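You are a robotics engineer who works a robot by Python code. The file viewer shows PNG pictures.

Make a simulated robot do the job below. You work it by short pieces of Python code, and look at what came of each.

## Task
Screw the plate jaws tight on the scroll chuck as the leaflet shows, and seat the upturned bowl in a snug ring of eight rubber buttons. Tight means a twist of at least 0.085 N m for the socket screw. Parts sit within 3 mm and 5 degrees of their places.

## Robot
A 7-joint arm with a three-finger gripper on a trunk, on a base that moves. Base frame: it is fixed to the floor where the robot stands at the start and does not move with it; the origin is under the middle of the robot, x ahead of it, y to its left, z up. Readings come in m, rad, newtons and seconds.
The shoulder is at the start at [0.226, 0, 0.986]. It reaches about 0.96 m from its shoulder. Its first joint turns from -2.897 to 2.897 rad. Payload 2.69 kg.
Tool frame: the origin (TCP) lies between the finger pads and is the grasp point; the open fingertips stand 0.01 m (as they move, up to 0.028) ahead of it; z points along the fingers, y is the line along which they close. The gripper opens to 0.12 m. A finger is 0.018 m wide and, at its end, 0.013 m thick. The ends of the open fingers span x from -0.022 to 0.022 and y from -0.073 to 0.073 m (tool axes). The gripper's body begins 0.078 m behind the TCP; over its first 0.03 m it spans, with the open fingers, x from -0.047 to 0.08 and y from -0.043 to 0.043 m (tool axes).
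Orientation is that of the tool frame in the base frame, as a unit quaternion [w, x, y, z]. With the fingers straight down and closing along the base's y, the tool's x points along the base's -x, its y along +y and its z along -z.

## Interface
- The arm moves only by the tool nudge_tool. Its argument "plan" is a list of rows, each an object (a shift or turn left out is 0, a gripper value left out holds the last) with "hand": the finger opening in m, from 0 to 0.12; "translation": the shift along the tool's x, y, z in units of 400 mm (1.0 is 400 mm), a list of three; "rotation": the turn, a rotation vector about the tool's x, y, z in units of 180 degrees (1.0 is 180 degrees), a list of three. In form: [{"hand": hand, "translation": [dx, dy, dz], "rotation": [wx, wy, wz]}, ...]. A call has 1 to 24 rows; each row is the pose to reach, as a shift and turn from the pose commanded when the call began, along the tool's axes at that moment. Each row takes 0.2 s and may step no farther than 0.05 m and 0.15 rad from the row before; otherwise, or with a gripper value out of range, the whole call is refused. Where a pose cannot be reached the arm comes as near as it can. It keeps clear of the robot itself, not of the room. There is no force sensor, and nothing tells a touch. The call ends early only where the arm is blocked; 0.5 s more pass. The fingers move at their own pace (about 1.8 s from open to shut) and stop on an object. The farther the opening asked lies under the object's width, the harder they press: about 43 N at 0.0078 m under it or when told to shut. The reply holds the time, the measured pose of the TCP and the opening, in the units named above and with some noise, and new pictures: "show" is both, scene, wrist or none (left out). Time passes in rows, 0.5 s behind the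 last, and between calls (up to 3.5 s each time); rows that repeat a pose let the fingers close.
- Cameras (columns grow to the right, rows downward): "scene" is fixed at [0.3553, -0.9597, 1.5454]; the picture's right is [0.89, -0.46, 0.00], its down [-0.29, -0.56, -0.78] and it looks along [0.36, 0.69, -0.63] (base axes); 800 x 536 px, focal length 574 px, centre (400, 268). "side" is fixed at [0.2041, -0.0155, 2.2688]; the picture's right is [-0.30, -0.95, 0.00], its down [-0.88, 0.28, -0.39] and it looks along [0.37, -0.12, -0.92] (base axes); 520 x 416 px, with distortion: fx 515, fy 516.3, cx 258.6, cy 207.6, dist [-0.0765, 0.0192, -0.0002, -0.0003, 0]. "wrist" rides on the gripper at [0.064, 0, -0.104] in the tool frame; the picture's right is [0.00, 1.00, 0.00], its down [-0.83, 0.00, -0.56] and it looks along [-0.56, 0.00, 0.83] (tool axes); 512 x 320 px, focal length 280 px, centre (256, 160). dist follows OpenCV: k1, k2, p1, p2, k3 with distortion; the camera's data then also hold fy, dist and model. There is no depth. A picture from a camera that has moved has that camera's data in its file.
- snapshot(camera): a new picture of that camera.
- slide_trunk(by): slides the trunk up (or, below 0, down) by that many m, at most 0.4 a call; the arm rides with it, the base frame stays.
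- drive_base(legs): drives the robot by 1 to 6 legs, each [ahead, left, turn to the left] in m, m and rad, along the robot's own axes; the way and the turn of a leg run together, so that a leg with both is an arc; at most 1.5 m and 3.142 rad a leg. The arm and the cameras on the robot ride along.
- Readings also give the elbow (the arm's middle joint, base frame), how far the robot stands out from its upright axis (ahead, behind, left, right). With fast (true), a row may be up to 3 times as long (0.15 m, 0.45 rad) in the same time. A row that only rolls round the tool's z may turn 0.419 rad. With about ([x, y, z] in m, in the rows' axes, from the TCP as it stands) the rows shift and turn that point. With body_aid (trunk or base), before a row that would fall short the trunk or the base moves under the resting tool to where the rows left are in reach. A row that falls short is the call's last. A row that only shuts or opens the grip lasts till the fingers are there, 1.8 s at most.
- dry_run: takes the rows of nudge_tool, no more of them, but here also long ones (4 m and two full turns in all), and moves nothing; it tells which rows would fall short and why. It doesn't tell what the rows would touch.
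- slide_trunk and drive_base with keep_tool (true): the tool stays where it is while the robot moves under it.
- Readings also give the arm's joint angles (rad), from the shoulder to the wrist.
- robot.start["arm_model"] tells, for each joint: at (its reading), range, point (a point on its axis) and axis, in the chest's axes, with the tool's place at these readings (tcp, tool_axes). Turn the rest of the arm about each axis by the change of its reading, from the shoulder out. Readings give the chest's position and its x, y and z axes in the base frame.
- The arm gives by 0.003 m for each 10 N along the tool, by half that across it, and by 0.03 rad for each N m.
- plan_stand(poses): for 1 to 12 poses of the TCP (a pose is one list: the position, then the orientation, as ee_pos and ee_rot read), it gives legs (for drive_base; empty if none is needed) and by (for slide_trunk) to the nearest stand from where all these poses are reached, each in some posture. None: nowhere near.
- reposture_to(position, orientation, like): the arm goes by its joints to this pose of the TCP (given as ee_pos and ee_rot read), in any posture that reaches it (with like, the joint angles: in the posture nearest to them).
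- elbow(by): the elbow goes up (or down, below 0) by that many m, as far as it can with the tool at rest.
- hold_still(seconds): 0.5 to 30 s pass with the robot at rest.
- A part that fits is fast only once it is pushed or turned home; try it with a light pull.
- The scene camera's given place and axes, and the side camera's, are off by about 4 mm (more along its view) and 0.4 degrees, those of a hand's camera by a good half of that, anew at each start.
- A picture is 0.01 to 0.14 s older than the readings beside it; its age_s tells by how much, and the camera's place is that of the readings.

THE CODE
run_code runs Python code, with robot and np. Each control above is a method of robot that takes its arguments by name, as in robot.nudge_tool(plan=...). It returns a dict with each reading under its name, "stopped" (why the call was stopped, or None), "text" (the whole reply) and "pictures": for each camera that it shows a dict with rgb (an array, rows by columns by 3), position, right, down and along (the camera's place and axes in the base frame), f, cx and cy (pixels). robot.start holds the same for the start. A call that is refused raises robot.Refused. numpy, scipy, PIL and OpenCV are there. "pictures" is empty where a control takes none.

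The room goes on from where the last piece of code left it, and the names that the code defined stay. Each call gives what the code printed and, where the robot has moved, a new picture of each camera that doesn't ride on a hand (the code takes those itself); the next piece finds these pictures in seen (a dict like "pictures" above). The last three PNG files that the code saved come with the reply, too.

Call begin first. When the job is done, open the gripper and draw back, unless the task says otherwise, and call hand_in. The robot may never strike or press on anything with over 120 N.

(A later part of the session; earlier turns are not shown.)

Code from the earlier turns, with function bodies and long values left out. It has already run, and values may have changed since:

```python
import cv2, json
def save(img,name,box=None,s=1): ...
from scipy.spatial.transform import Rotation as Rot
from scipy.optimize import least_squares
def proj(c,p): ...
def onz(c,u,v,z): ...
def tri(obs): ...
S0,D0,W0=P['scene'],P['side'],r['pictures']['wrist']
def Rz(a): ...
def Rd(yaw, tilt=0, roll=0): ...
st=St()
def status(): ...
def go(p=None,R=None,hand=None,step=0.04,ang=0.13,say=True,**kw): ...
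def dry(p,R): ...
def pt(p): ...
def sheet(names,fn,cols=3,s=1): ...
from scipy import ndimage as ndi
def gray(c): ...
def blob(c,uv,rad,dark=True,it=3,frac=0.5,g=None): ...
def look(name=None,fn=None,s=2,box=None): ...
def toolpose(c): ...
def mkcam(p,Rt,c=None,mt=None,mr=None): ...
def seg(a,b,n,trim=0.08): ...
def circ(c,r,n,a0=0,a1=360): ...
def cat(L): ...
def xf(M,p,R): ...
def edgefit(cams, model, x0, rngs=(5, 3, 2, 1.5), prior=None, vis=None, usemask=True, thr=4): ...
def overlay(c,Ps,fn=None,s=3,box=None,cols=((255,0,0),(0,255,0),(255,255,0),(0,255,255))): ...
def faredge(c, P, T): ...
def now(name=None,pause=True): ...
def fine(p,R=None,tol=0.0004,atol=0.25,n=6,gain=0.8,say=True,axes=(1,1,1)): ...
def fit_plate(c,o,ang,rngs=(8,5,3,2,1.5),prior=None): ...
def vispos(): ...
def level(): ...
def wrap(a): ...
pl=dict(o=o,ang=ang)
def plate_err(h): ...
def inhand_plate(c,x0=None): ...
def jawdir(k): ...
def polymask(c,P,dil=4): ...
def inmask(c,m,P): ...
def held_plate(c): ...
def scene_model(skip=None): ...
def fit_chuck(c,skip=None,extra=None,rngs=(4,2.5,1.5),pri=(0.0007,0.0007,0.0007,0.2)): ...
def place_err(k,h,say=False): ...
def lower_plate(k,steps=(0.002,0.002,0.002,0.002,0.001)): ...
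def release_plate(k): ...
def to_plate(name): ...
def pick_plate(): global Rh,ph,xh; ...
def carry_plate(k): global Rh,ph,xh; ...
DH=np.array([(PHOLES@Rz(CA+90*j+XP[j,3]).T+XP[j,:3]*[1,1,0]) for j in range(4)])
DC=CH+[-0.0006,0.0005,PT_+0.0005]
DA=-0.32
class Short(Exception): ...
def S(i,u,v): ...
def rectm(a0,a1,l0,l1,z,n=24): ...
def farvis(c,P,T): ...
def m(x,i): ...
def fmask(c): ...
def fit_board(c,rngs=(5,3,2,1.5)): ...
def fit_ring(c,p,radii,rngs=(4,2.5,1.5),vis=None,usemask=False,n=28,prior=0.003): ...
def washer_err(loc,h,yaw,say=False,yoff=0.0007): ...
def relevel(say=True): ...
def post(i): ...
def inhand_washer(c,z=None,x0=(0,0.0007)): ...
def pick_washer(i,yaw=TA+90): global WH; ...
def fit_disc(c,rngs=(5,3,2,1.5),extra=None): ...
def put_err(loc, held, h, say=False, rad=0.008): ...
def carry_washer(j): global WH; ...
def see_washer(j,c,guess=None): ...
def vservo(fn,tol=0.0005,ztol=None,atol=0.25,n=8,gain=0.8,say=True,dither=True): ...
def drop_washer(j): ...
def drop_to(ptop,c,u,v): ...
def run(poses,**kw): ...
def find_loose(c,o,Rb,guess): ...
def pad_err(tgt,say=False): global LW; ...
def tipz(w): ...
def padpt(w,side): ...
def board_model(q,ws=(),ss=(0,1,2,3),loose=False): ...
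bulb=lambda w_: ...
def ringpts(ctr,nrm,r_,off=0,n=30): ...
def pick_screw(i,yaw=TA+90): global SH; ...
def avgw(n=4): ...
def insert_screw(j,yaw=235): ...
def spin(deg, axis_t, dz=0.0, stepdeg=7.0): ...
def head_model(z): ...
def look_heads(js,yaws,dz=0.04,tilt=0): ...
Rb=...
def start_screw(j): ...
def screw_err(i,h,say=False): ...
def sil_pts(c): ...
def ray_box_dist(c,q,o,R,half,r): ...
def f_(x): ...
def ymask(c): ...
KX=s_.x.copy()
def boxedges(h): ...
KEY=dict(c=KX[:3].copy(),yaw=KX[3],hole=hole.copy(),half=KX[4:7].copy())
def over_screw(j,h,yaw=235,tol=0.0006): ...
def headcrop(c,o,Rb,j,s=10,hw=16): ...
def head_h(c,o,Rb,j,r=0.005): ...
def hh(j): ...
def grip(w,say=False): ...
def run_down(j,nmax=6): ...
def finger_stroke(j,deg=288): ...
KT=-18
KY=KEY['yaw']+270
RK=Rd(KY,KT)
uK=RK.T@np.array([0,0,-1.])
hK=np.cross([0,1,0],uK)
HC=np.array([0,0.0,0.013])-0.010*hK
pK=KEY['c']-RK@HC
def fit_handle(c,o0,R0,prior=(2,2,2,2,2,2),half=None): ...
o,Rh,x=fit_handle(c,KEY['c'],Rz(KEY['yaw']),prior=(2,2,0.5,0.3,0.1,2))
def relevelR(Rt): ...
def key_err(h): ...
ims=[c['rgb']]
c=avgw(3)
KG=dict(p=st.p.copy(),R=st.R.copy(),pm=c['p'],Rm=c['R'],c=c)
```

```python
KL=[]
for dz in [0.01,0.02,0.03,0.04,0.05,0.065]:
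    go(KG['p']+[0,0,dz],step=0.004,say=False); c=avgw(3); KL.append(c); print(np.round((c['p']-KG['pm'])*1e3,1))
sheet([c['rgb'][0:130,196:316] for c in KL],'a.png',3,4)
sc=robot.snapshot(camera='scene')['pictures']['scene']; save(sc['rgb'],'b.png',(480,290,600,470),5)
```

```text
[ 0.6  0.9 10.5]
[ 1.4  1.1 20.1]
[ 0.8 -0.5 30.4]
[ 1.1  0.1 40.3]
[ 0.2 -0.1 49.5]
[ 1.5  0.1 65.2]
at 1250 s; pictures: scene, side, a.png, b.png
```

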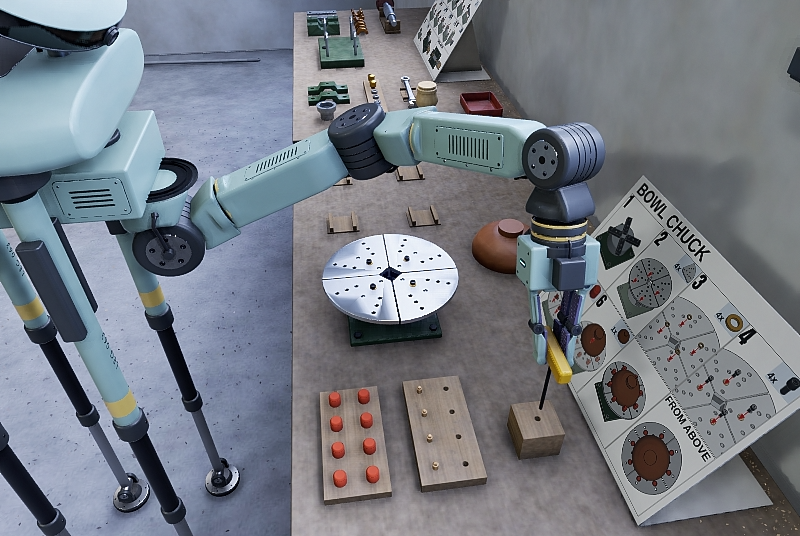

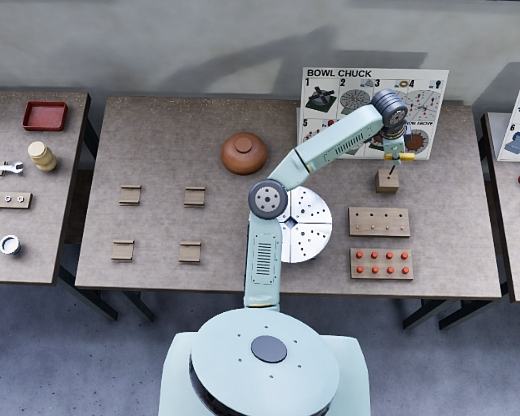

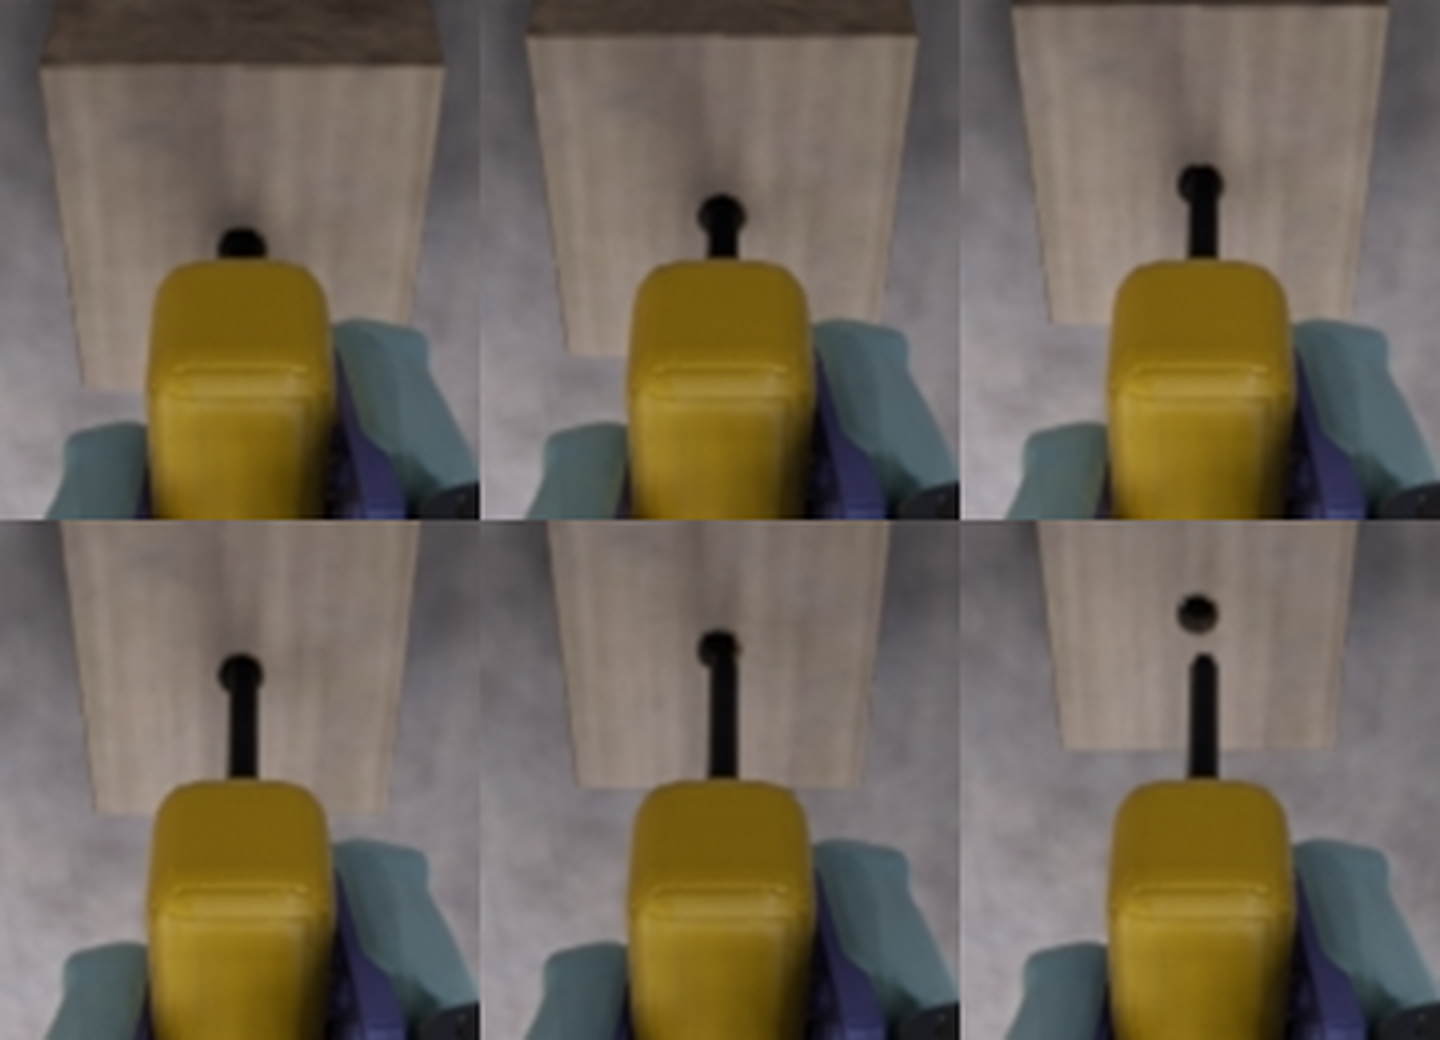

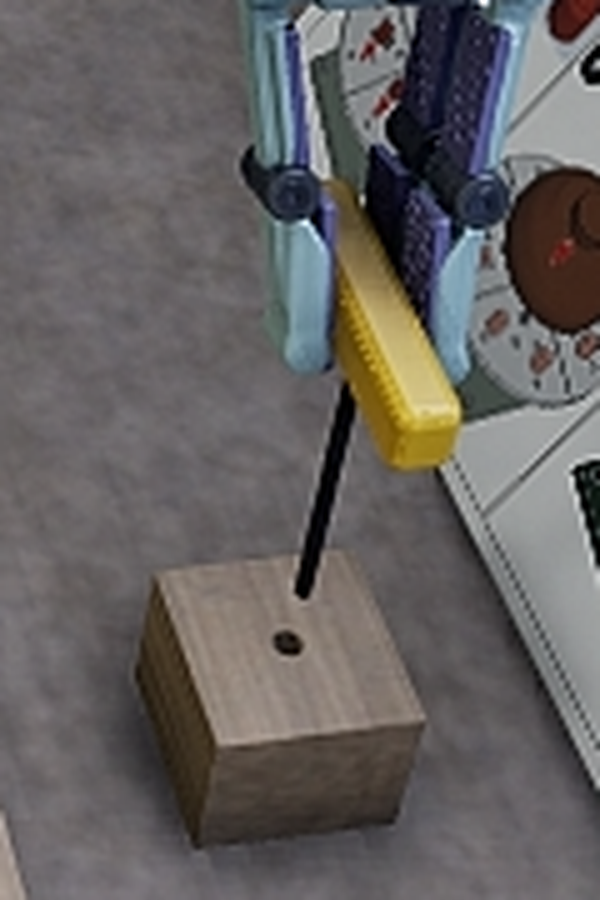

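```python
cw=avgw(8)
sims=[robot.snapshot(camera='scene')['pictures']['scene'] for i in range(8)]
cs=dict(S0); cs['rgb']=np.mean([s['rgb'] for s in sims],0).astype(np.uint8)
print({k:(v if k!='rgb' else 0) for k,v in cs.items()})
bw=blob(cw,(255.3,23.2),8); bs_=blob(cs,(537.6,418.5),5.5); print(bw,bs_,proj(cw,KEY['hole']),proj(cs,KEY['hole']))
save(cw['rgb'],'a.png',(236,10,276,70),16); save(cs['rgb'],'b.png',(525,395,555,428),24)
```

```text
{'position': array([ 0.3553, -0.9597,  1.5454]), 'right': array([ 0.8899, -0.4562,  0.    ]), 'down': array([-0.2861, -0.558 , -0.779 ]), 'along': array([ 0.3554,  0.6932, -0.6271]), 'f': 574.1, 'cx': 400.0, 'cy': 268.0, 'age_s': 0.036, 'rgb': 0}
[255.4331  23.5126   4.6738 126.373 ] [537.5733 418.7594   2.5231 118.6088] [256.0352  22.5147] [535.2658 420.2467]
at 1251 s; pictures: scene, side, a.png, b.png
```

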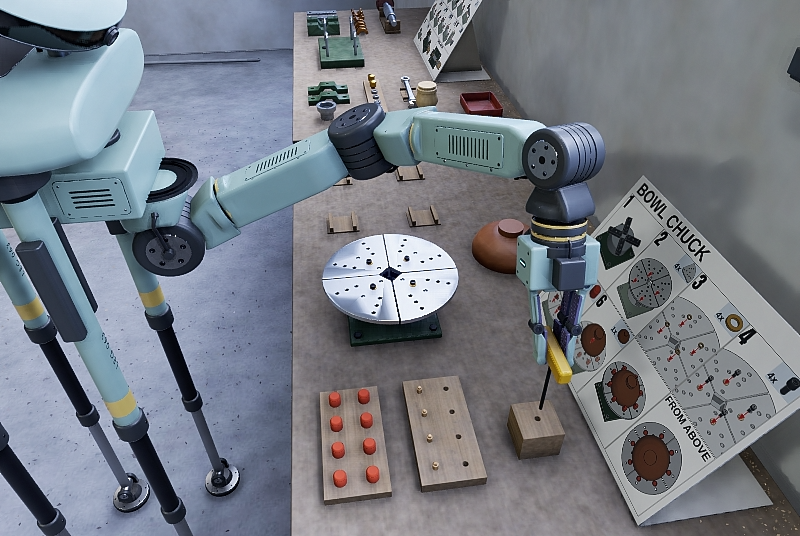

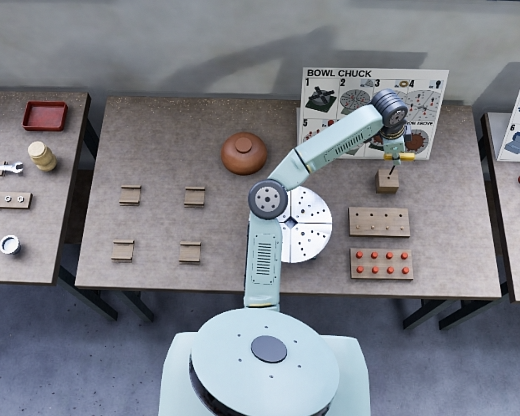

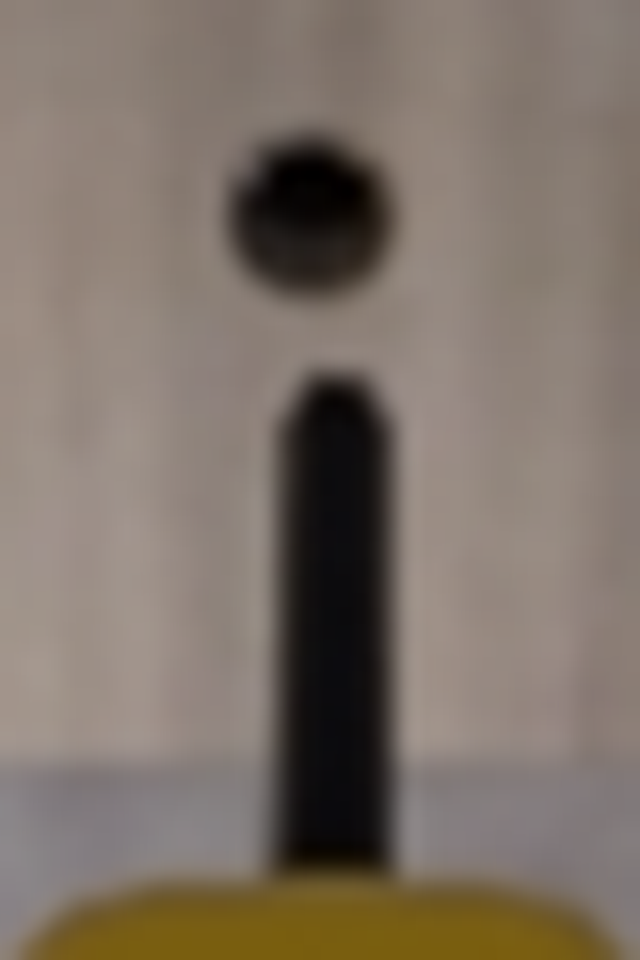

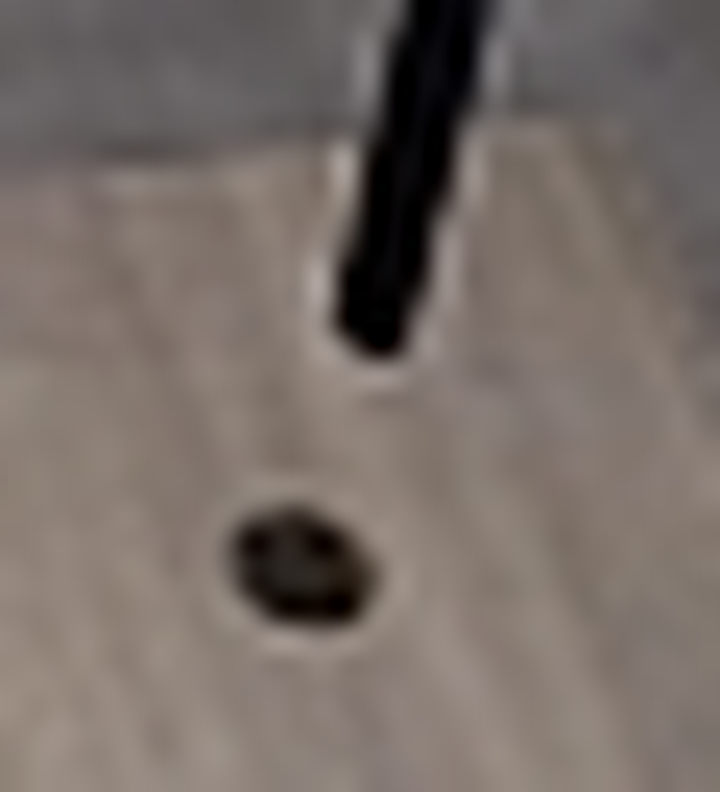

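```python
Hw=onz(cw,255.45,23.4,0.869); print(Hw)
off=np.array([537.6,418.75])-proj(cs,Hw)
tipW,res=tri([(cw,257.0,36.4),(cs,540.8-off[0],408.8-off[1])]); print(tipW-Hw,res)
tipK=cw['R'].T@(tipW-cw['p']); print('tip in tool',tipK)
tc=mkcam(np.zeros(3),np.eye(3)); tc['rgb']=cw['rgb']; tc['w']=None
Rh0=RK.T@Rz(KEY['yaw'])
_fm=fmask
def sil_pts(c):
    m=ymask(c); cs_,_=cv2.findContours(m.astype(np.uint8),cv2.RETR_EXTERNAL,cv2.CHAIN_APPROX_NONE); q=max(cs_,key=len)[:,0,:]+0.5
    im=c['rgb'].astype(float); r_,g_,b_=im[...,0],im[...,1],im[...,2]
    fm=ndi.binary_dilation(ndi.binary_opening(((b_>1.38*g_+6)&(r_>0.95*g_))|((g_>1.15*r_+4)&(g_>0.9*b_))),iterations=3)
    return q[~fm[q[:,1].astype(int),q[:,0].astype(int)]]
oh,Rh,x=fit_handle(tc,HC,Rh0,prior=(1,1,1,1,1,2)); print(oh,x,fit_handle.info)
d_=tipK-oh; print(np.linalg.norm(d_),d_/np.linalg.norm(d_),uK,-Rh[:,2])
# shaft centre line in the wrist picture
g_=gray(cw)
for v in [38,44,50,56,62]:
    row=g_[v,249:266]; bg=np.median(np.r_[row[:3],row[-3:]]); w_=np.clip((bg-row)/(bg-row.min()),0,1); print(v,round(float((w_*(np.arange(249,266)+0.5)).sum()/w_.sum()),2),round(float(w_.sum()),2),end=' | ')
print(proj(tc,np.array([tipK,oh+d_*0.6,oh])))
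```

```text
[ 0.7514 -0.6053  0.869 ]
[0.0015 0.0001 0.0215] [array([0.2, 0.1]), array([-0.1, -0. ])]
tip in tool [0.0247 0.0004 0.1204]
[-0.0117 -0.0005  0.0209] [-2.2252 -0.4617  4.8533 -6.3752 -2.7899  0.504 ] (166, 0.34)
0.1059576622410874 [0.3436 0.0084 0.9391] [0.309  0.     0.9511] [0.2014 0.0491 0.9783]
38 256.86 6.69 | 44 256.85 6.74 | 50 256.77 6.87 | 56 256.77 6.99 | 62 256.74 7.13 | [[257.1775  36.4713]
 [256.589   71.9574]
 [255.3274 148.0211]]
at 1251 s; pictures: none, as the robot has not moved
```

```python
tipK=np.array([0.0246,0.0004,0.1207]); HCk=np.array([-0.0097,-0.0004,0.0165]); uS=(tipK-HCk)/np.linalg.norm(tipK-HCk)
Rfix=Rot.from_rotvec(np.cross(uS,uK)).as_matrix()
def Rk(yaw): return Rd(yaw,KT)@Rfix
print(Rk(0)@uS)
def tipgo(P,yaw,step=0.03):
    P0=st.p+st.R@tipK; dR=st.R@Rk(st.yaw).T; rv=Rot.from_matrix(dR).as_rotvec()
    n=int(max(1,np.ceil(np.linalg.norm(P-P0)/step),np.ceil(abs(yaw-st.yaw)/7))); poses=[]
    for k in range(1,n+1):
        R=Rot.from_rotvec(rv*(1-k/n)).as_matrix()@Rk(st.yaw+(yaw-st.yaw)*k/n); poses.append((P0+(P-P0)*k/n-R@tipK,R,None))
    run(poses); st.yaw=yaw
def keylevel():
    pm,Rm=toolpose(look()); ax=np.cross(Rm@uS,[0,0,-1.]); P0=st.p+st.R@tipK
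    if np.linalg.norm(ax)>np.radians(0.2):
        R=Rot.from_rotvec(ax*0.8).as_matrix()@st.R; go(P0-R@tipK,R,say=False)
    pm,Rm=toolpose(look()); print('shaft lean',np.round(np.degrees(ax[:2]),2),'->',np.round(np.degrees(np.cross(Rm@uS,[0,0,-1.])[:2]),2))
go(st.p+[0,0,0.065],step=0.02)
S_=lambda j: DC+Rz(DA)@DH[j,1]
for j in range(4):
    print(j,[dry(S_(j)+[0,0,0.004]-Rk(y)@tipK,Rk(y))[:22] for y in (230,200,160,120,80)])
tipgo(S_(0)+[0,0,0.045],220); tipgo(S_(0)+[0,0,0.022],220,0.012); keylevel(); status()
TCk=mkcam(np.zeros(3),np.eye(3))
def keymask(c):
    P=np.concatenate([xf(boxedges(KEY['half']),HCk,Rh0)[0]]); m=polymask(TCk,P,3)
    P=np.array([q+[dx,dy,0] for q in (tipK,HCk) for dx in(-.003,.003) for dy in (-.003,.003)]); return m|polymask(TCk,P,2)
KM=keymask(None)
c=avgw(3); o,Rb=fit_disc(c,extra=KM); print(o-DC,edgefit.info,(o+Rb@DH[0,1]-c['p']-c['R']@tipK)*1e3)
overlay(c,[pl['show'][0],circ(o+Rb@DH[0,1]+[0,0,0.0076],0.005,16)[0]],'a.png',3)
```

```text
[-0.  0. -1.]
t 1252.0 p [ 0.759  -0.5914  1.0782] yaw -109.11 err mm [-0.9  2.7  0.8] deg [ 0.31  0.38 -0.38] w 0.0181 q [-0.017, 2.053, 1.447, 0.887, 1.075, 1.7, -2.576]
0 ['every row is in reach', 'every row is in reach', 'every row is in reach', 'would fall short: row ', 'would fall short: row ']
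1 ['every row is in reach', 'every row is in reach', 'every row is in reach', 'every row is in reach', 'would fall short: row ']
2 ['every row is in reach', 'every row is in reach', 'every row is in reach', 'every row is in reach', 'would fall short: row ']
3 ['every row is in reach', 'every row is in reach', 'every row is in reach', 'every row is in reach', 'would fall short: row ']
shaft lean [-0.15 -0.5 ] -> [ 0.02 -0.03]
t 1256.5 p [ 0.7394 -0.2331  1.0557] yaw -140.00 err mm [-2.4  1.6  1.2] deg [0.09 0.4  0.  ] w 0.0181 q [-1.014, 1.908, 1.073, 1.695, 0.817, 1.876, -2.005]
Traceback (most recent call last):
  File "code107", line 25, in <module>
    KM=keymask(None)
  File "code107", line 23, in keymask
    P=np.concatenate([xf(boxedges(KEY['half']),HCk,Rh0)[0]]); m=polymask(TCk,P,3)
                                                                ~~~~~~~~^^^^^^^^^
  File "code30", line 4, in polymask
    m=np.zeros(c['rgb'].shape[:2],np.uint8); d=(P-c['position'])@c['along']
               ~^^^^^^^
KeyError: 'rgb'
at 1256 s; pictures: scene, side
```

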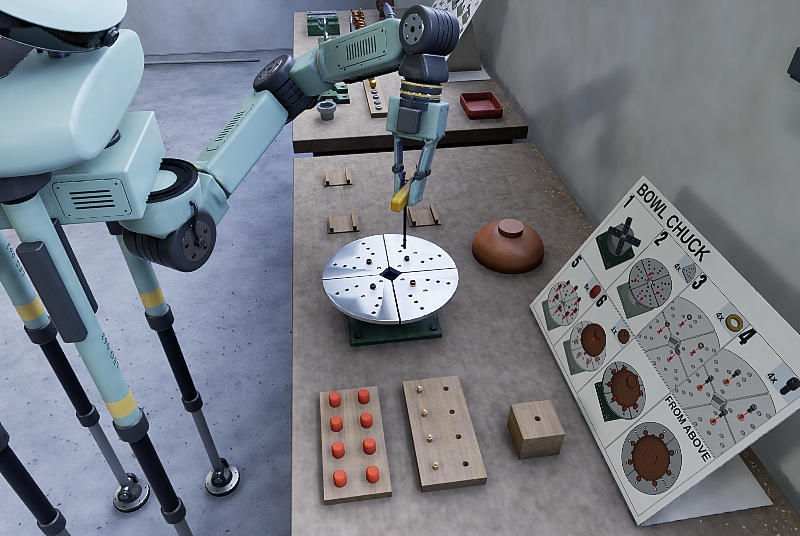

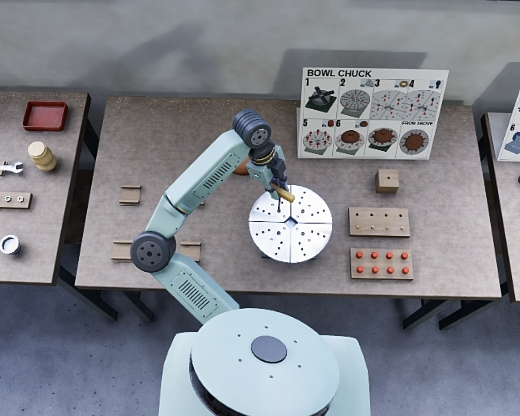

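```python
TCk['rgb']=np.zeros((320,512,3),np.uint8)
KM=keymask(None)
c=avgw(3); o,Rb=fit_disc(c,extra=KM); print(o-DC,edgefit.info,(o+Rb@DH[0,1]-c['p']-c['R']@tipK)*1e3)
overlay(c,[pl['show'][0],circ(o+Rb@DH[0,1]+[0,0,0.0076],0.005,16)[0],(c['p']+c['R']@tipK)[None]],'a.png',3)
overlay(c,[circ(o+Rb@DH[0,1]+[0,0,0.0076],0.005,16)[0],(c['p']+c['R']@tipK)[None]],'b.png',16,(231,5,281,55))
for y in (150,130,110,90):
    print(y,dry(S_(0)+[0,0,0.004]-Rk(y)@tipK,Rk(y)))
```

```text
[0.001  0.0003 0.    ] (502, 0.29) [  4.7064  -1.6709 -23.171 ]
150 every row is in reach
130 every row is in reach
110 would fall short: row 1 (row 1: joint 2, 6 at its end (1 is at the shoulder); short by 0.002 m and 0.192 rad; another posture of the arm reaches the last pose; with body_aid the robot looks for a place from which the rows are in reach)
90 would fall short: row 1 (row 1: joint 2, 6 at its end (1 is at the shoulder); short by 0.008 m and 0.663 rad; another posture of the arm reaches the last pose; with body_aid the robot looks for a place from which the rows are in reach)
at 1257 s; pictures: scene, side, a.png, b.png
```

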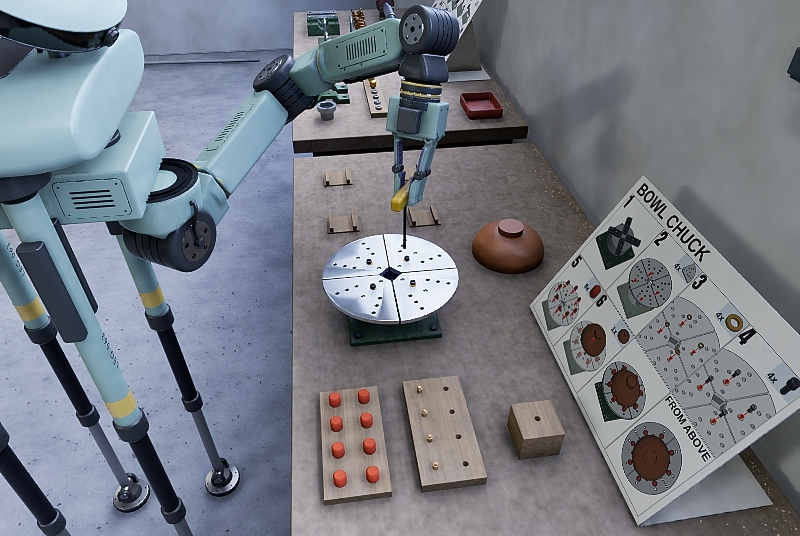

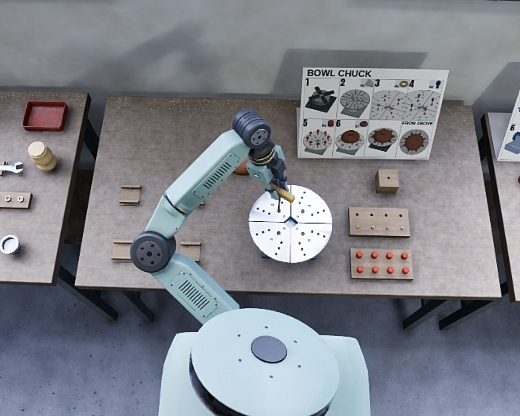

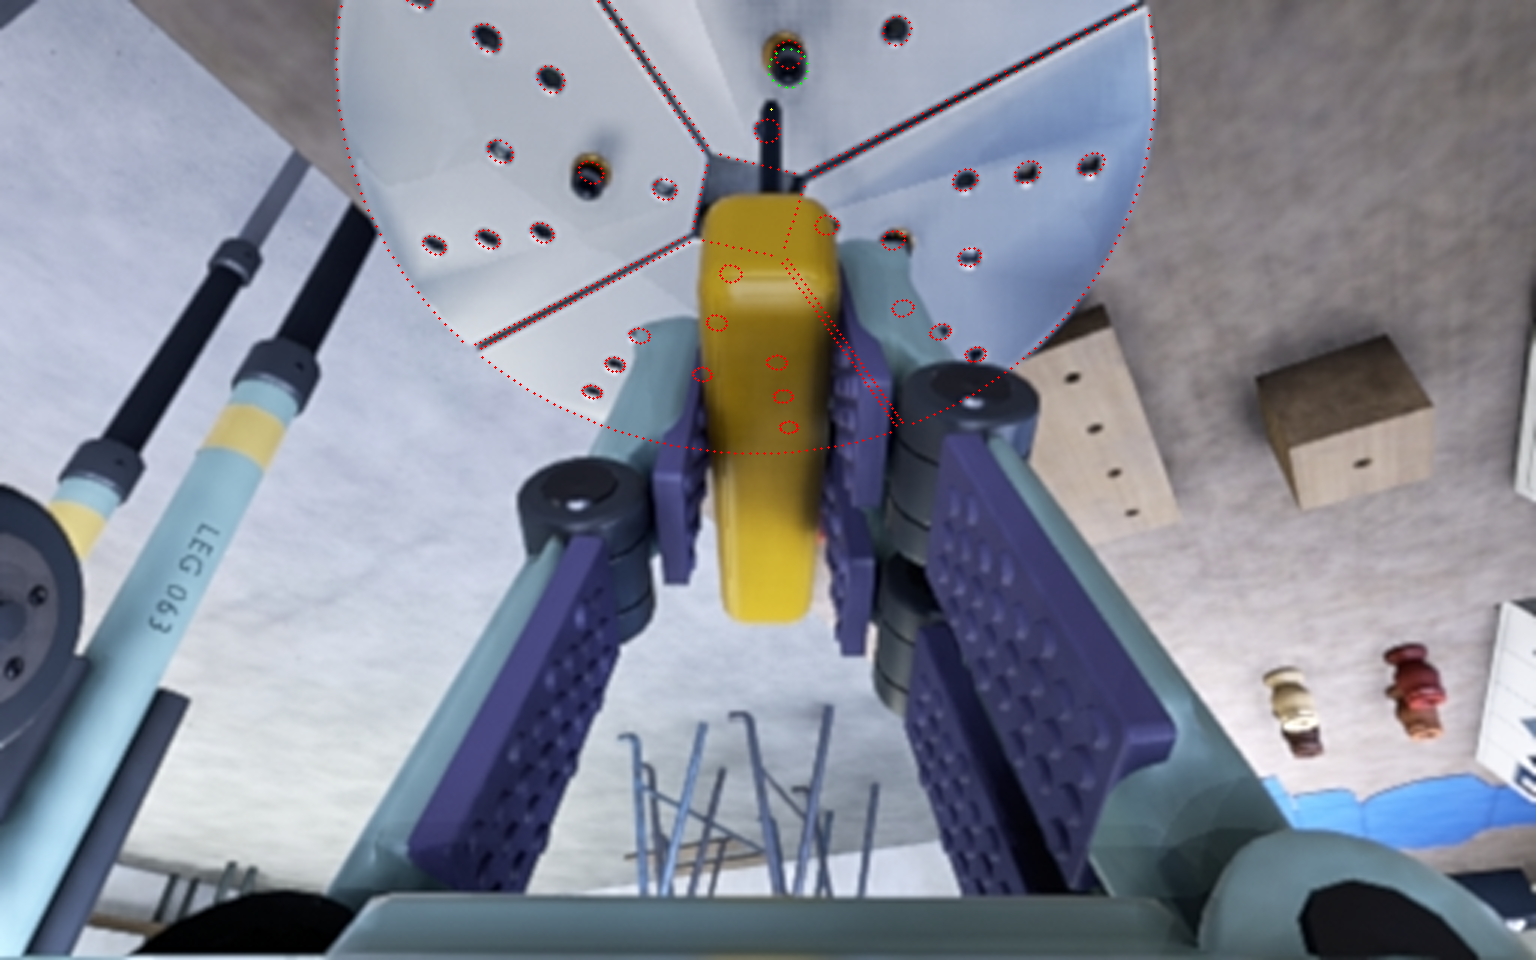

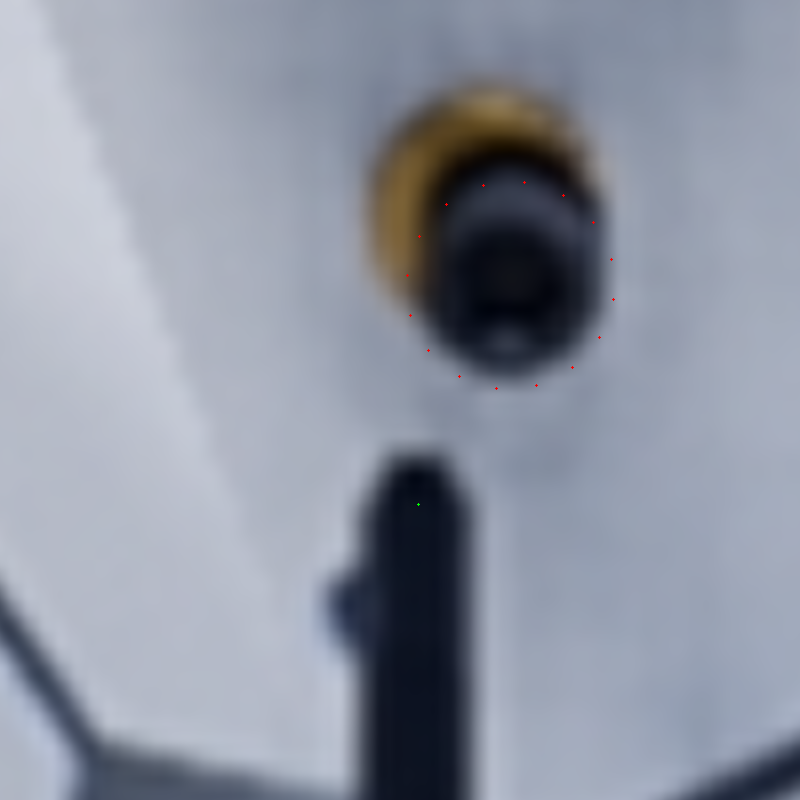

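```python
def key_to(j,h,say=False,off=np.zeros(3)):
    def fn():
        c=now(pause=False); o,R=fit_disc(c,extra=KM); e=o+R@DH[j,1]+off+[0,0,h]-(c['p']+c['R']@tipK); pl['o']=o; pl['R']=R
        if say: print('err',np.round(e*1e3,2),'cmd tip z %.2f'%((st.p+st.R@tipK-DC)[2]*1e3),'disc',np.round((o-DC)*1e3,1),edgefit.info)
        return e,0.
    return fn
def tipcrop(c,s=8): return cv2.resize(c['rgb'][14:54,237:277],None,fx=s,fy=s,interpolation=cv2.INTER_CUBIC)
def key_down(j,yaw=250):
    if (st.p+st.R@tipK)[2]<DC[2]+0.02: tipgo(np.r_[(st.p+st.R@tipK)[:2],DC[2]+0.022],st.yaw,0.004)
    tipgo(S_(j)+[0.002,-0.002,0.022],yaw,0.015); keylevel()
    vservo(key_to(j,0.013),tol=0.0008,ztol=0.001,say=False)
    vservo(key_to(j,0.0098),tol=0.00035,ztol=0.0007,gain=0.5,n=12,dither=False)
    ims=[tipcrop(pl['c'])]; f=key_to(j,0.0,True); e,_=f(); z0=st.p[2]+e[2]
    for i in range(9):
        go(st.p+[0.4*e[0],0.4*e[1],-0.001],say=False); e,_=f(); lag=(z0-st.p[2])-e[2]; ims.append(tipcrop(pl['c']))
        if lag>0.0017: break
    sheet(ims,'a.png',5,1); print('tip over the plate %.2f, pressed by %.2f'%(-e[2]*1e3,lag*1e3)); st.z0=z0; return -e[2]
key_down(0)
```

```text
shaft lean [-0.14 -0.53] -> [ 0.15 -0.03]
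servo 5 left mm [-0.12 -0.22 -0.33] deg 0.00 (537, 0.31)
err [ -0.12  -0.21 -10.13] cmd tip z 8.37 disc [ 0.1 -0.4  1.2] (542, 0.31)
err [ 0.22 -0.28 -9.1 ] cmd tip z 7.37 disc [ 0.3 -0.4 -0.5] (543, 0.3)
err [ 0.16 -0.2  -7.99] cmd tip z 6.37 disc [ 0.4 -0.7 -0.6] (538, 0.28)
err [ 0.07 -0.15 -6.76] cmd tip z 5.37 disc [ 1.1  0.1 -0.5] (540, 0.27)
err [ 0.77 -0.5  -6.4 ] cmd tip z 4.37 disc [-0.2 -1.2  0.1] (539, 0.28)
err [ 0.15  0.91 -5.44] cmd tip z 3.37 disc [1.1 0.3 0. ] (530, 0.29)
err [ 0.22  1.26 -5.02] cmd tip z 2.37 disc [1.  0.3 0.2] (529, 0.28)
err [ 0.24  1.29 -4.97] cmd tip z 1.37 disc [ 0.6 -0.6  0.6] (529, 0.27)
tip over the plate 4.97, pressed by 1.85
at 1265 s; pictures: scene, side, a.png
```

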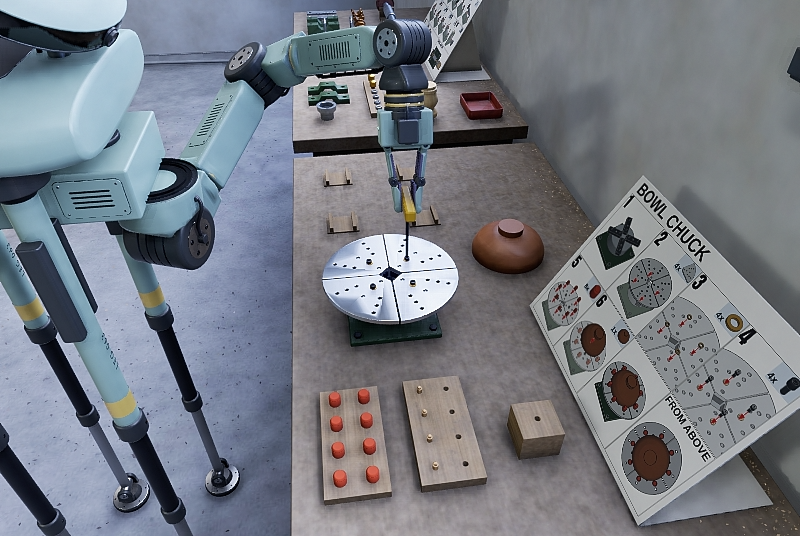

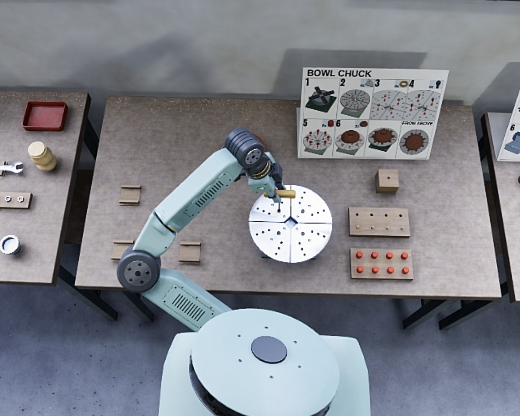

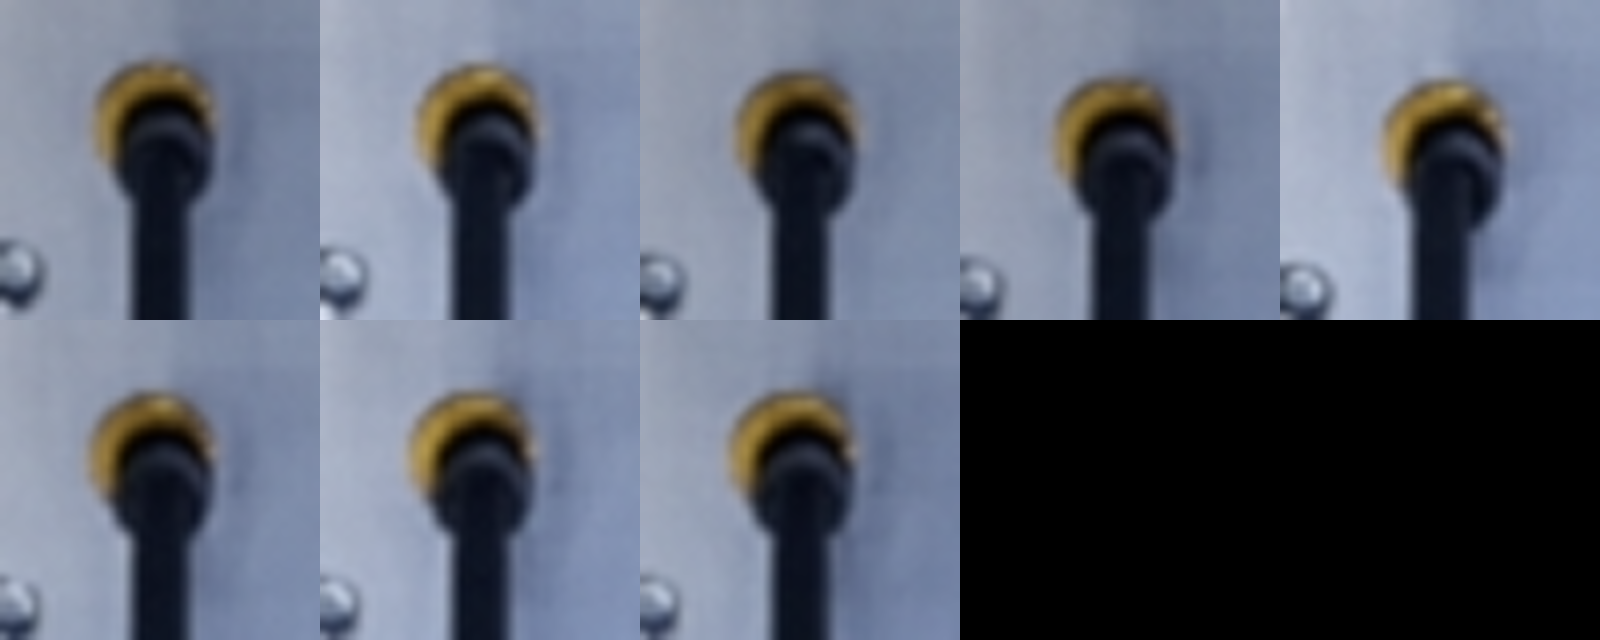

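```python
def hcent(c,v0,v1):
    im=c['rgb'][v0:v1,220:296].astype(float).mean(0); y=(im[:,0]+im[:,1])/2-im[:,2]; top=np.percentile(y,85); k=np.where(y>top/2)[0]; i0,i1=k[0],k[-1]
    a=i0-(y[i0]-top/2)/(y[i0]-y[i0-1]); b=i1+(y[i1]-top/2)/(y[i1]-y[i1+1]); return 220.5+(a+b)/2
def twist(c):
    n_=hcent(c,70,78); f_=hcent(c,196,204)
    return np.degrees(((n_-256)/2.33-(f_-256)/1.72)/76), n_, f_
def key_read(j,tag=''):
    c=avgw(2); o,R=fit_disc(c,extra=KM); e=o+R@DH[j,1]-(c['p']+c['R']@tipK); tw=twist(c)
    lagy=np.degrees(Rot.from_matrix(c['R']@st.R.T).as_rotvec()[2]); da=np.degrees(np.arctan2(R[1,0],R[0,0]))
    rec=dict(yaw=st.yaw,e=e,h=-e[2],press=(st.z0-st.p[2])-e[2],tw=tw[0],w=c['w'],lag=lagy,da=da,c=c)
    print('%s yaw %.1f tip h %.2f xy %s pressed %.2f | twist %.2f w %.1f armlag %.2f disc %.2f'%(tag,st.yaw,-e[2]*1e3,np.round(e[:2]*1e3,1),rec['press']*1e3,tw[0],c['w']*1e3,lagy,da)); return rec
key_read(0,'firm')
go(st.p+[0,0,0.0005],say=False); grip(0.0160); r0=key_read(0,'light')
for i in range(4):
    spin(-2.5,tipK); r=key_read(0)
    if abs(r['tw']-r0['tw'])>0.8: break
sheet([r0['c']['rgb'][0:220,176:336],r['c']['rgb'][0:220,176:336]],'a.png',2,4)
```

```text
firm yaw 250.0 tip h 5.00 xy [0.2 1.3] pressed 1.88 | twist 0.72 w 18.1 armlag -0.28 disc -0.34
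light yaw 250.0 tip h 5.12 xy [0.1 0.9] pressed 1.49 | twist 0.83 w 18.1 armlag -0.20 disc -0.37
 yaw 247.5 tip h 4.91 xy [ 0.  -1.2] pressed 1.28 | twist 0.83 w 18.1 armlag -0.34 disc -0.37
 yaw 245.0 tip h 4.98 xy [ 0.2 -0.5] pressed 1.36 | twist 0.76 w 18.1 armlag -0.22 disc -0.36
 yaw 242.5 tip h 5.05 xy [ 0.  -0.6] pressed 1.42 | twist 0.71 w 18.1 armlag -0.21 disc -0.33
 yaw 240.0 tip h 5.00 xy [-0.4 -0.4] pressed 1.37 | twist 0.76 w 18.1 armlag -0.26 disc -0.37
at 1271 s; pictures: scene, side, a.png
```

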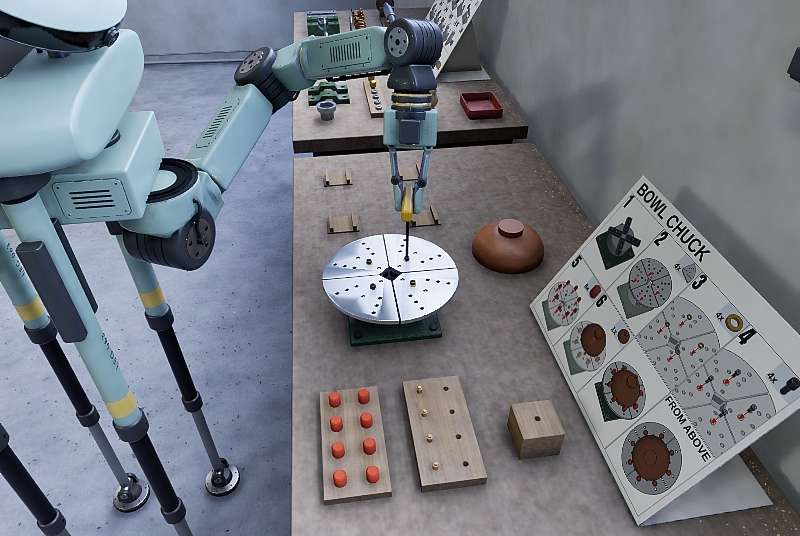

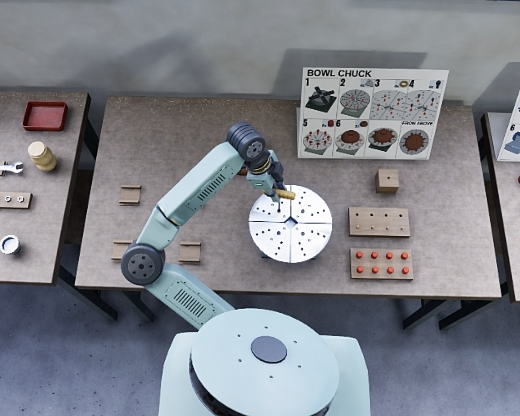

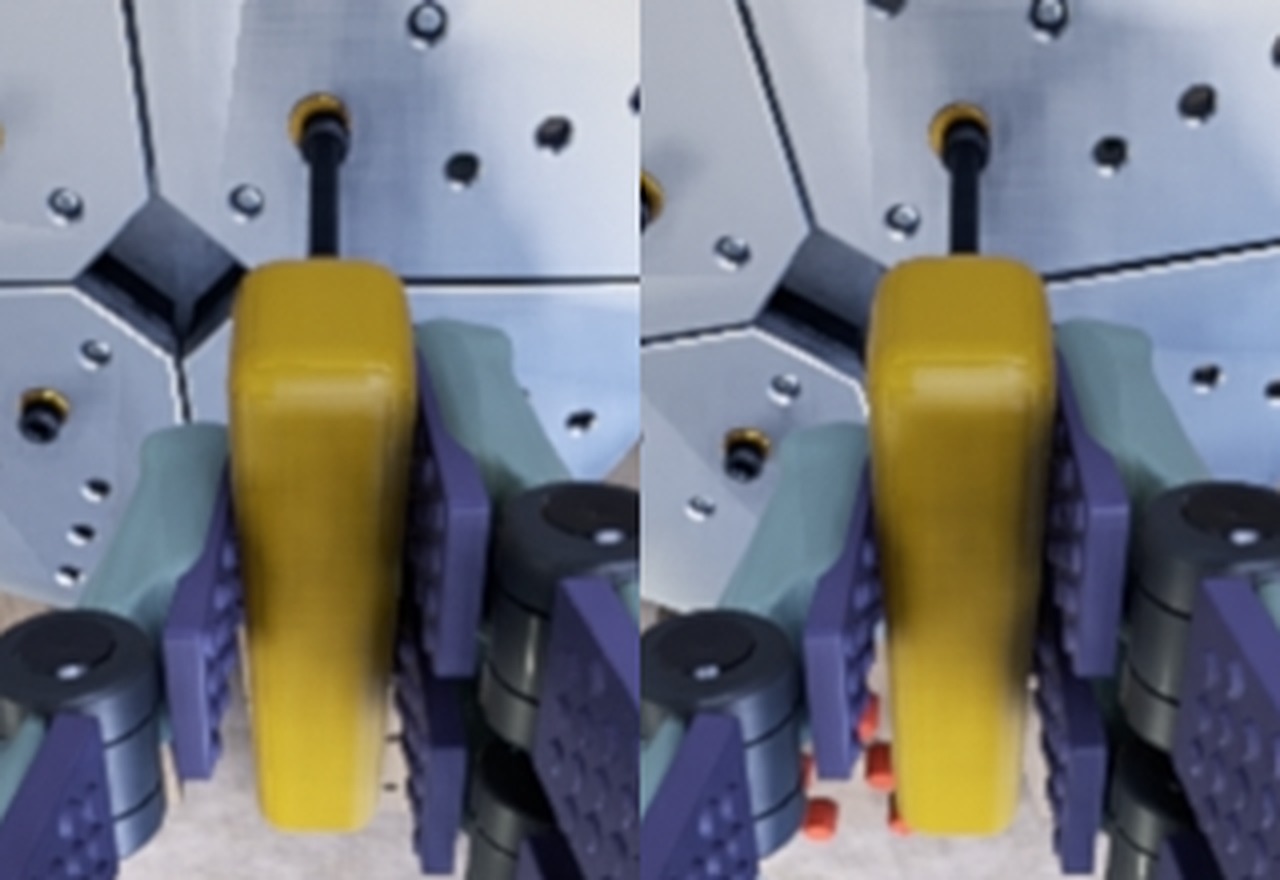

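```python
def key_turn(j,r0,maxdeg,step=2.5,lim=0.9):
    y0=st.yaw; recs=[]
    while y0-st.yaw<maxdeg-0.1 and st.yaw>135:
        spin(-step,tipK); r=key_read(j); recs.append(r)
        if abs(r['tw']-r0['tw'])>lim or r['lag']-r0['lag']>1.0 or abs(r['da']-r0['da'])>0.5 or np.linalg.norm(r['e'][:2])>0.003: break
    return recs
recs=key_turn(0,r0,65)
sheet([r0['c']['rgb'][0:220,176:336],recs[-1]['c']['rgb'][0:220,176:336]],'a.png',2,4)
```

```text
yaw 237.5 tip h 4.91 xy [-0.6 -0.3] pressed 1.28 | twist 0.46 w 18.1 armlag -0.35 disc -0.33
 yaw 235.0 tip h 4.88 xy [-1.1 -0.6] pressed 1.26 | twist 0.40 w 18.1 armlag -0.03 disc -0.36
 yaw 232.5 tip h 4.66 xy [ 0.5 -0.4] pressed 1.03 | twist 0.27 w 18.1 armlag -0.10 disc -0.37
 yaw 230.0 tip h 4.40 xy [0.5 0.2] pressed 0.78 | twist 0.09 w 18.1 armlag -0.07 disc -0.35
 yaw 227.5 tip h 4.41 xy [0.2 0.3] pressed 0.78 | twist 0.14 w 18.1 armlag -0.10 disc -0.29
 yaw 225.0 tip h 4.23 xy [-0.1  0.3] pressed 0.60 | twist -0.04 w 18.1 armlag -0.19 disc -0.37
 yaw 222.5 tip h 4.11 xy [-0.1 -0.7] pressed 0.49 | twist -0.17 w 18.1 armlag -0.25 disc -0.35
at 1278 s; pictures: scene, side, a.png
```

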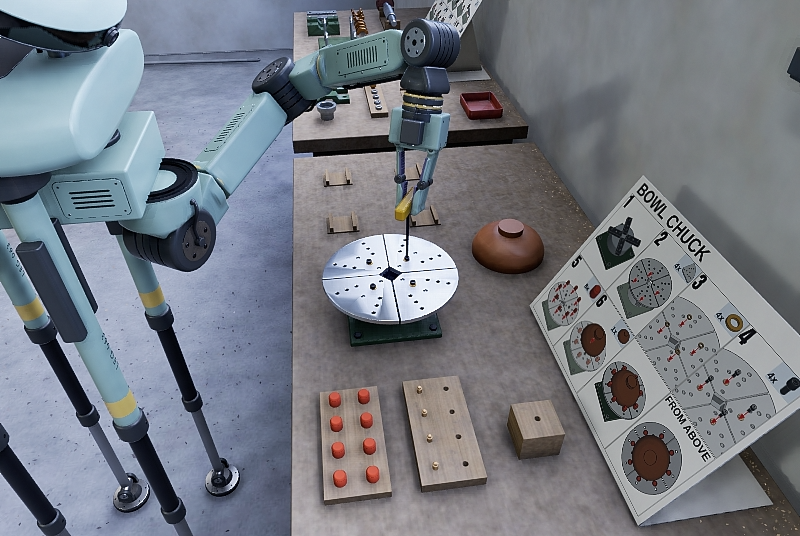

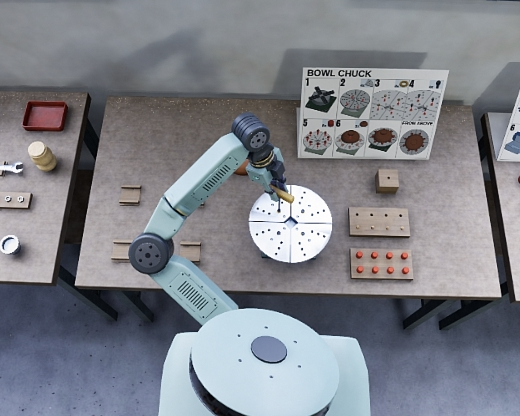

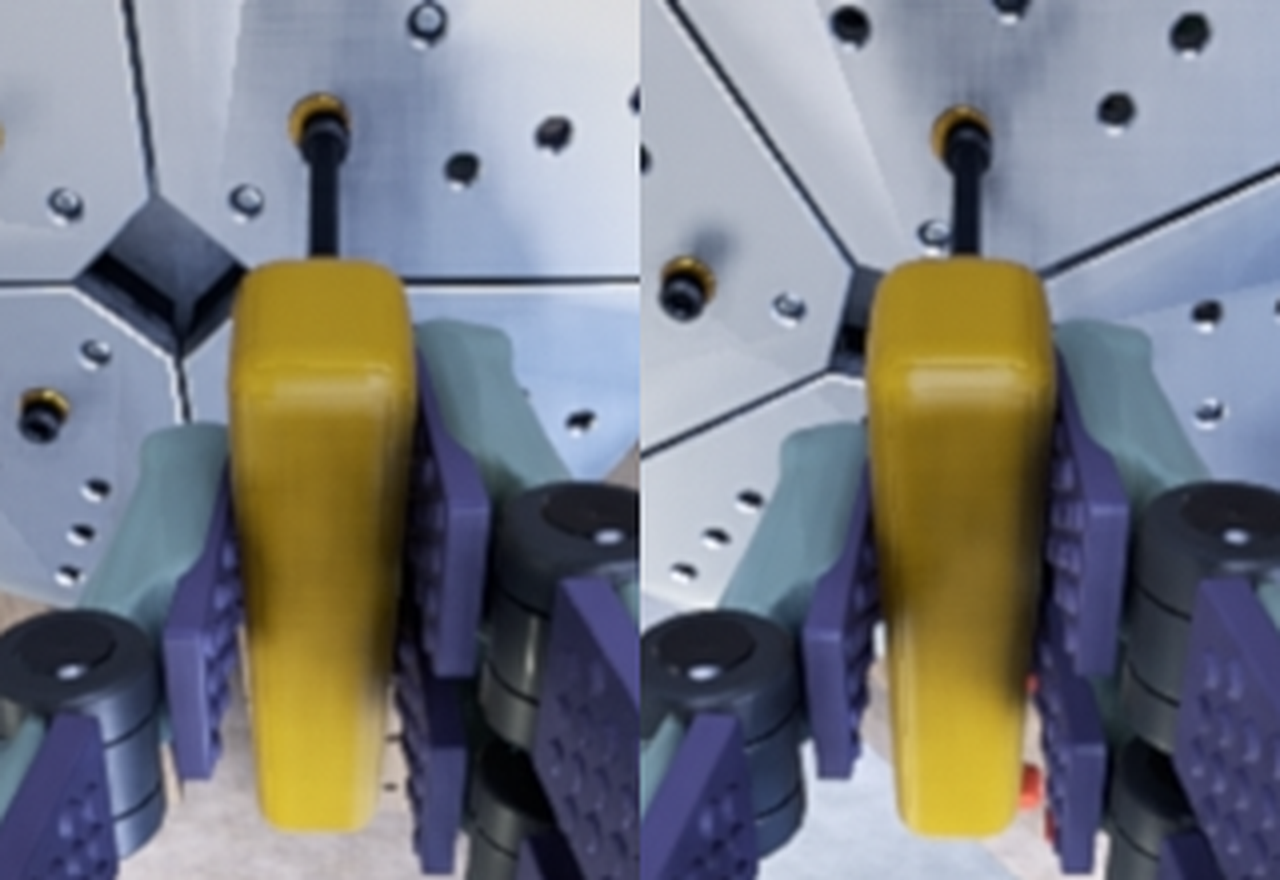

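```python
go(st.p+[0,0,-0.0008],say=False); key_read(0)
def key_turn(j,r0,maxdeg,step=2.5,lim=0.9,laglim=0.8):
    y0=st.yaw; recs=[]
    while y0-st.yaw<maxdeg-0.1 and st.yaw>135:
        spin(-step,tipK); r=key_read(j); recs.append(r)
        if abs(r['tw']-r0['tw'])>lim or r['lag']+0.25>laglim or abs(r['da']-r0['da'])>0.5 or np.linalg.norm(r['e'][:2])>0.003 or r['w']>0.0192: break
    return recs
recs=key_turn(0,r0,25,lim=2.5,laglim=0.6)
sheet([r0['c']['rgb'][0:220,176:336],recs[-1]['c']['rgb'][0:220,176:336]],'a.png',2,4)
```

```text
yaw 222.5 tip h 4.13 xy [-0.1 -0.7] pressed 1.30 | twist -0.16 w 18.1 armlag -0.25 disc -0.34
 yaw 220.0 tip h 4.04 xy [-0.3 -0.3] pressed 1.21 | twist 0.08 w 18.1 armlag -0.48 disc -0.31
 yaw 217.5 tip h 3.08 xy [-0.1 -0.5] pressed 0.25 | twist 0.08 w 18.1 armlag -0.16 disc -0.35
 yaw 215.0 tip h 3.01 xy [-0.4 -0.5] pressed 0.18 | twist 0.14 w 18.1 armlag -0.26 disc -0.40
 yaw 212.5 tip h 2.68 xy [-0.3 -0.8] pressed -0.15 | twist 0.26 w 18.1 armlag -0.20 disc -0.34
 yaw 210.0 tip h 2.23 xy [-0.  -0.8] pressed -0.60 | twist 0.25 w 18.1 armlag -0.20 disc -0.36
 yaw 207.5 tip h 2.02 xy [-0. -1.] pressed -0.81 | twist 0.27 w 18.1 armlag -0.13 disc -0.32
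 yaw 205.0 tip h 1.54 xy [ 0.2 -1.1] pressed -1.29 | twist 0.33 w 18.1 armlag -0.14 disc -0.24
 yaw 202.5 tip h 1.57 xy [ 0.2 -0.5] pressed -1.26 | twist 0.28 w 18.1 armlag -0.09 disc -0.17
 yaw 200.0 tip h 1.41 xy [ 0.5 -0.9] pressed -1.42 | twist 0.25 w 18.1 armlag -0.12 disc -0.37
 yaw 197.5 tip h 1.58 xy [ 0.4 -1.1] pressed -1.25 | twist -0.11 w 18.1 armlag -0.25 disc -0.18
at 1288 s; pictures: scene, side, a.png
```

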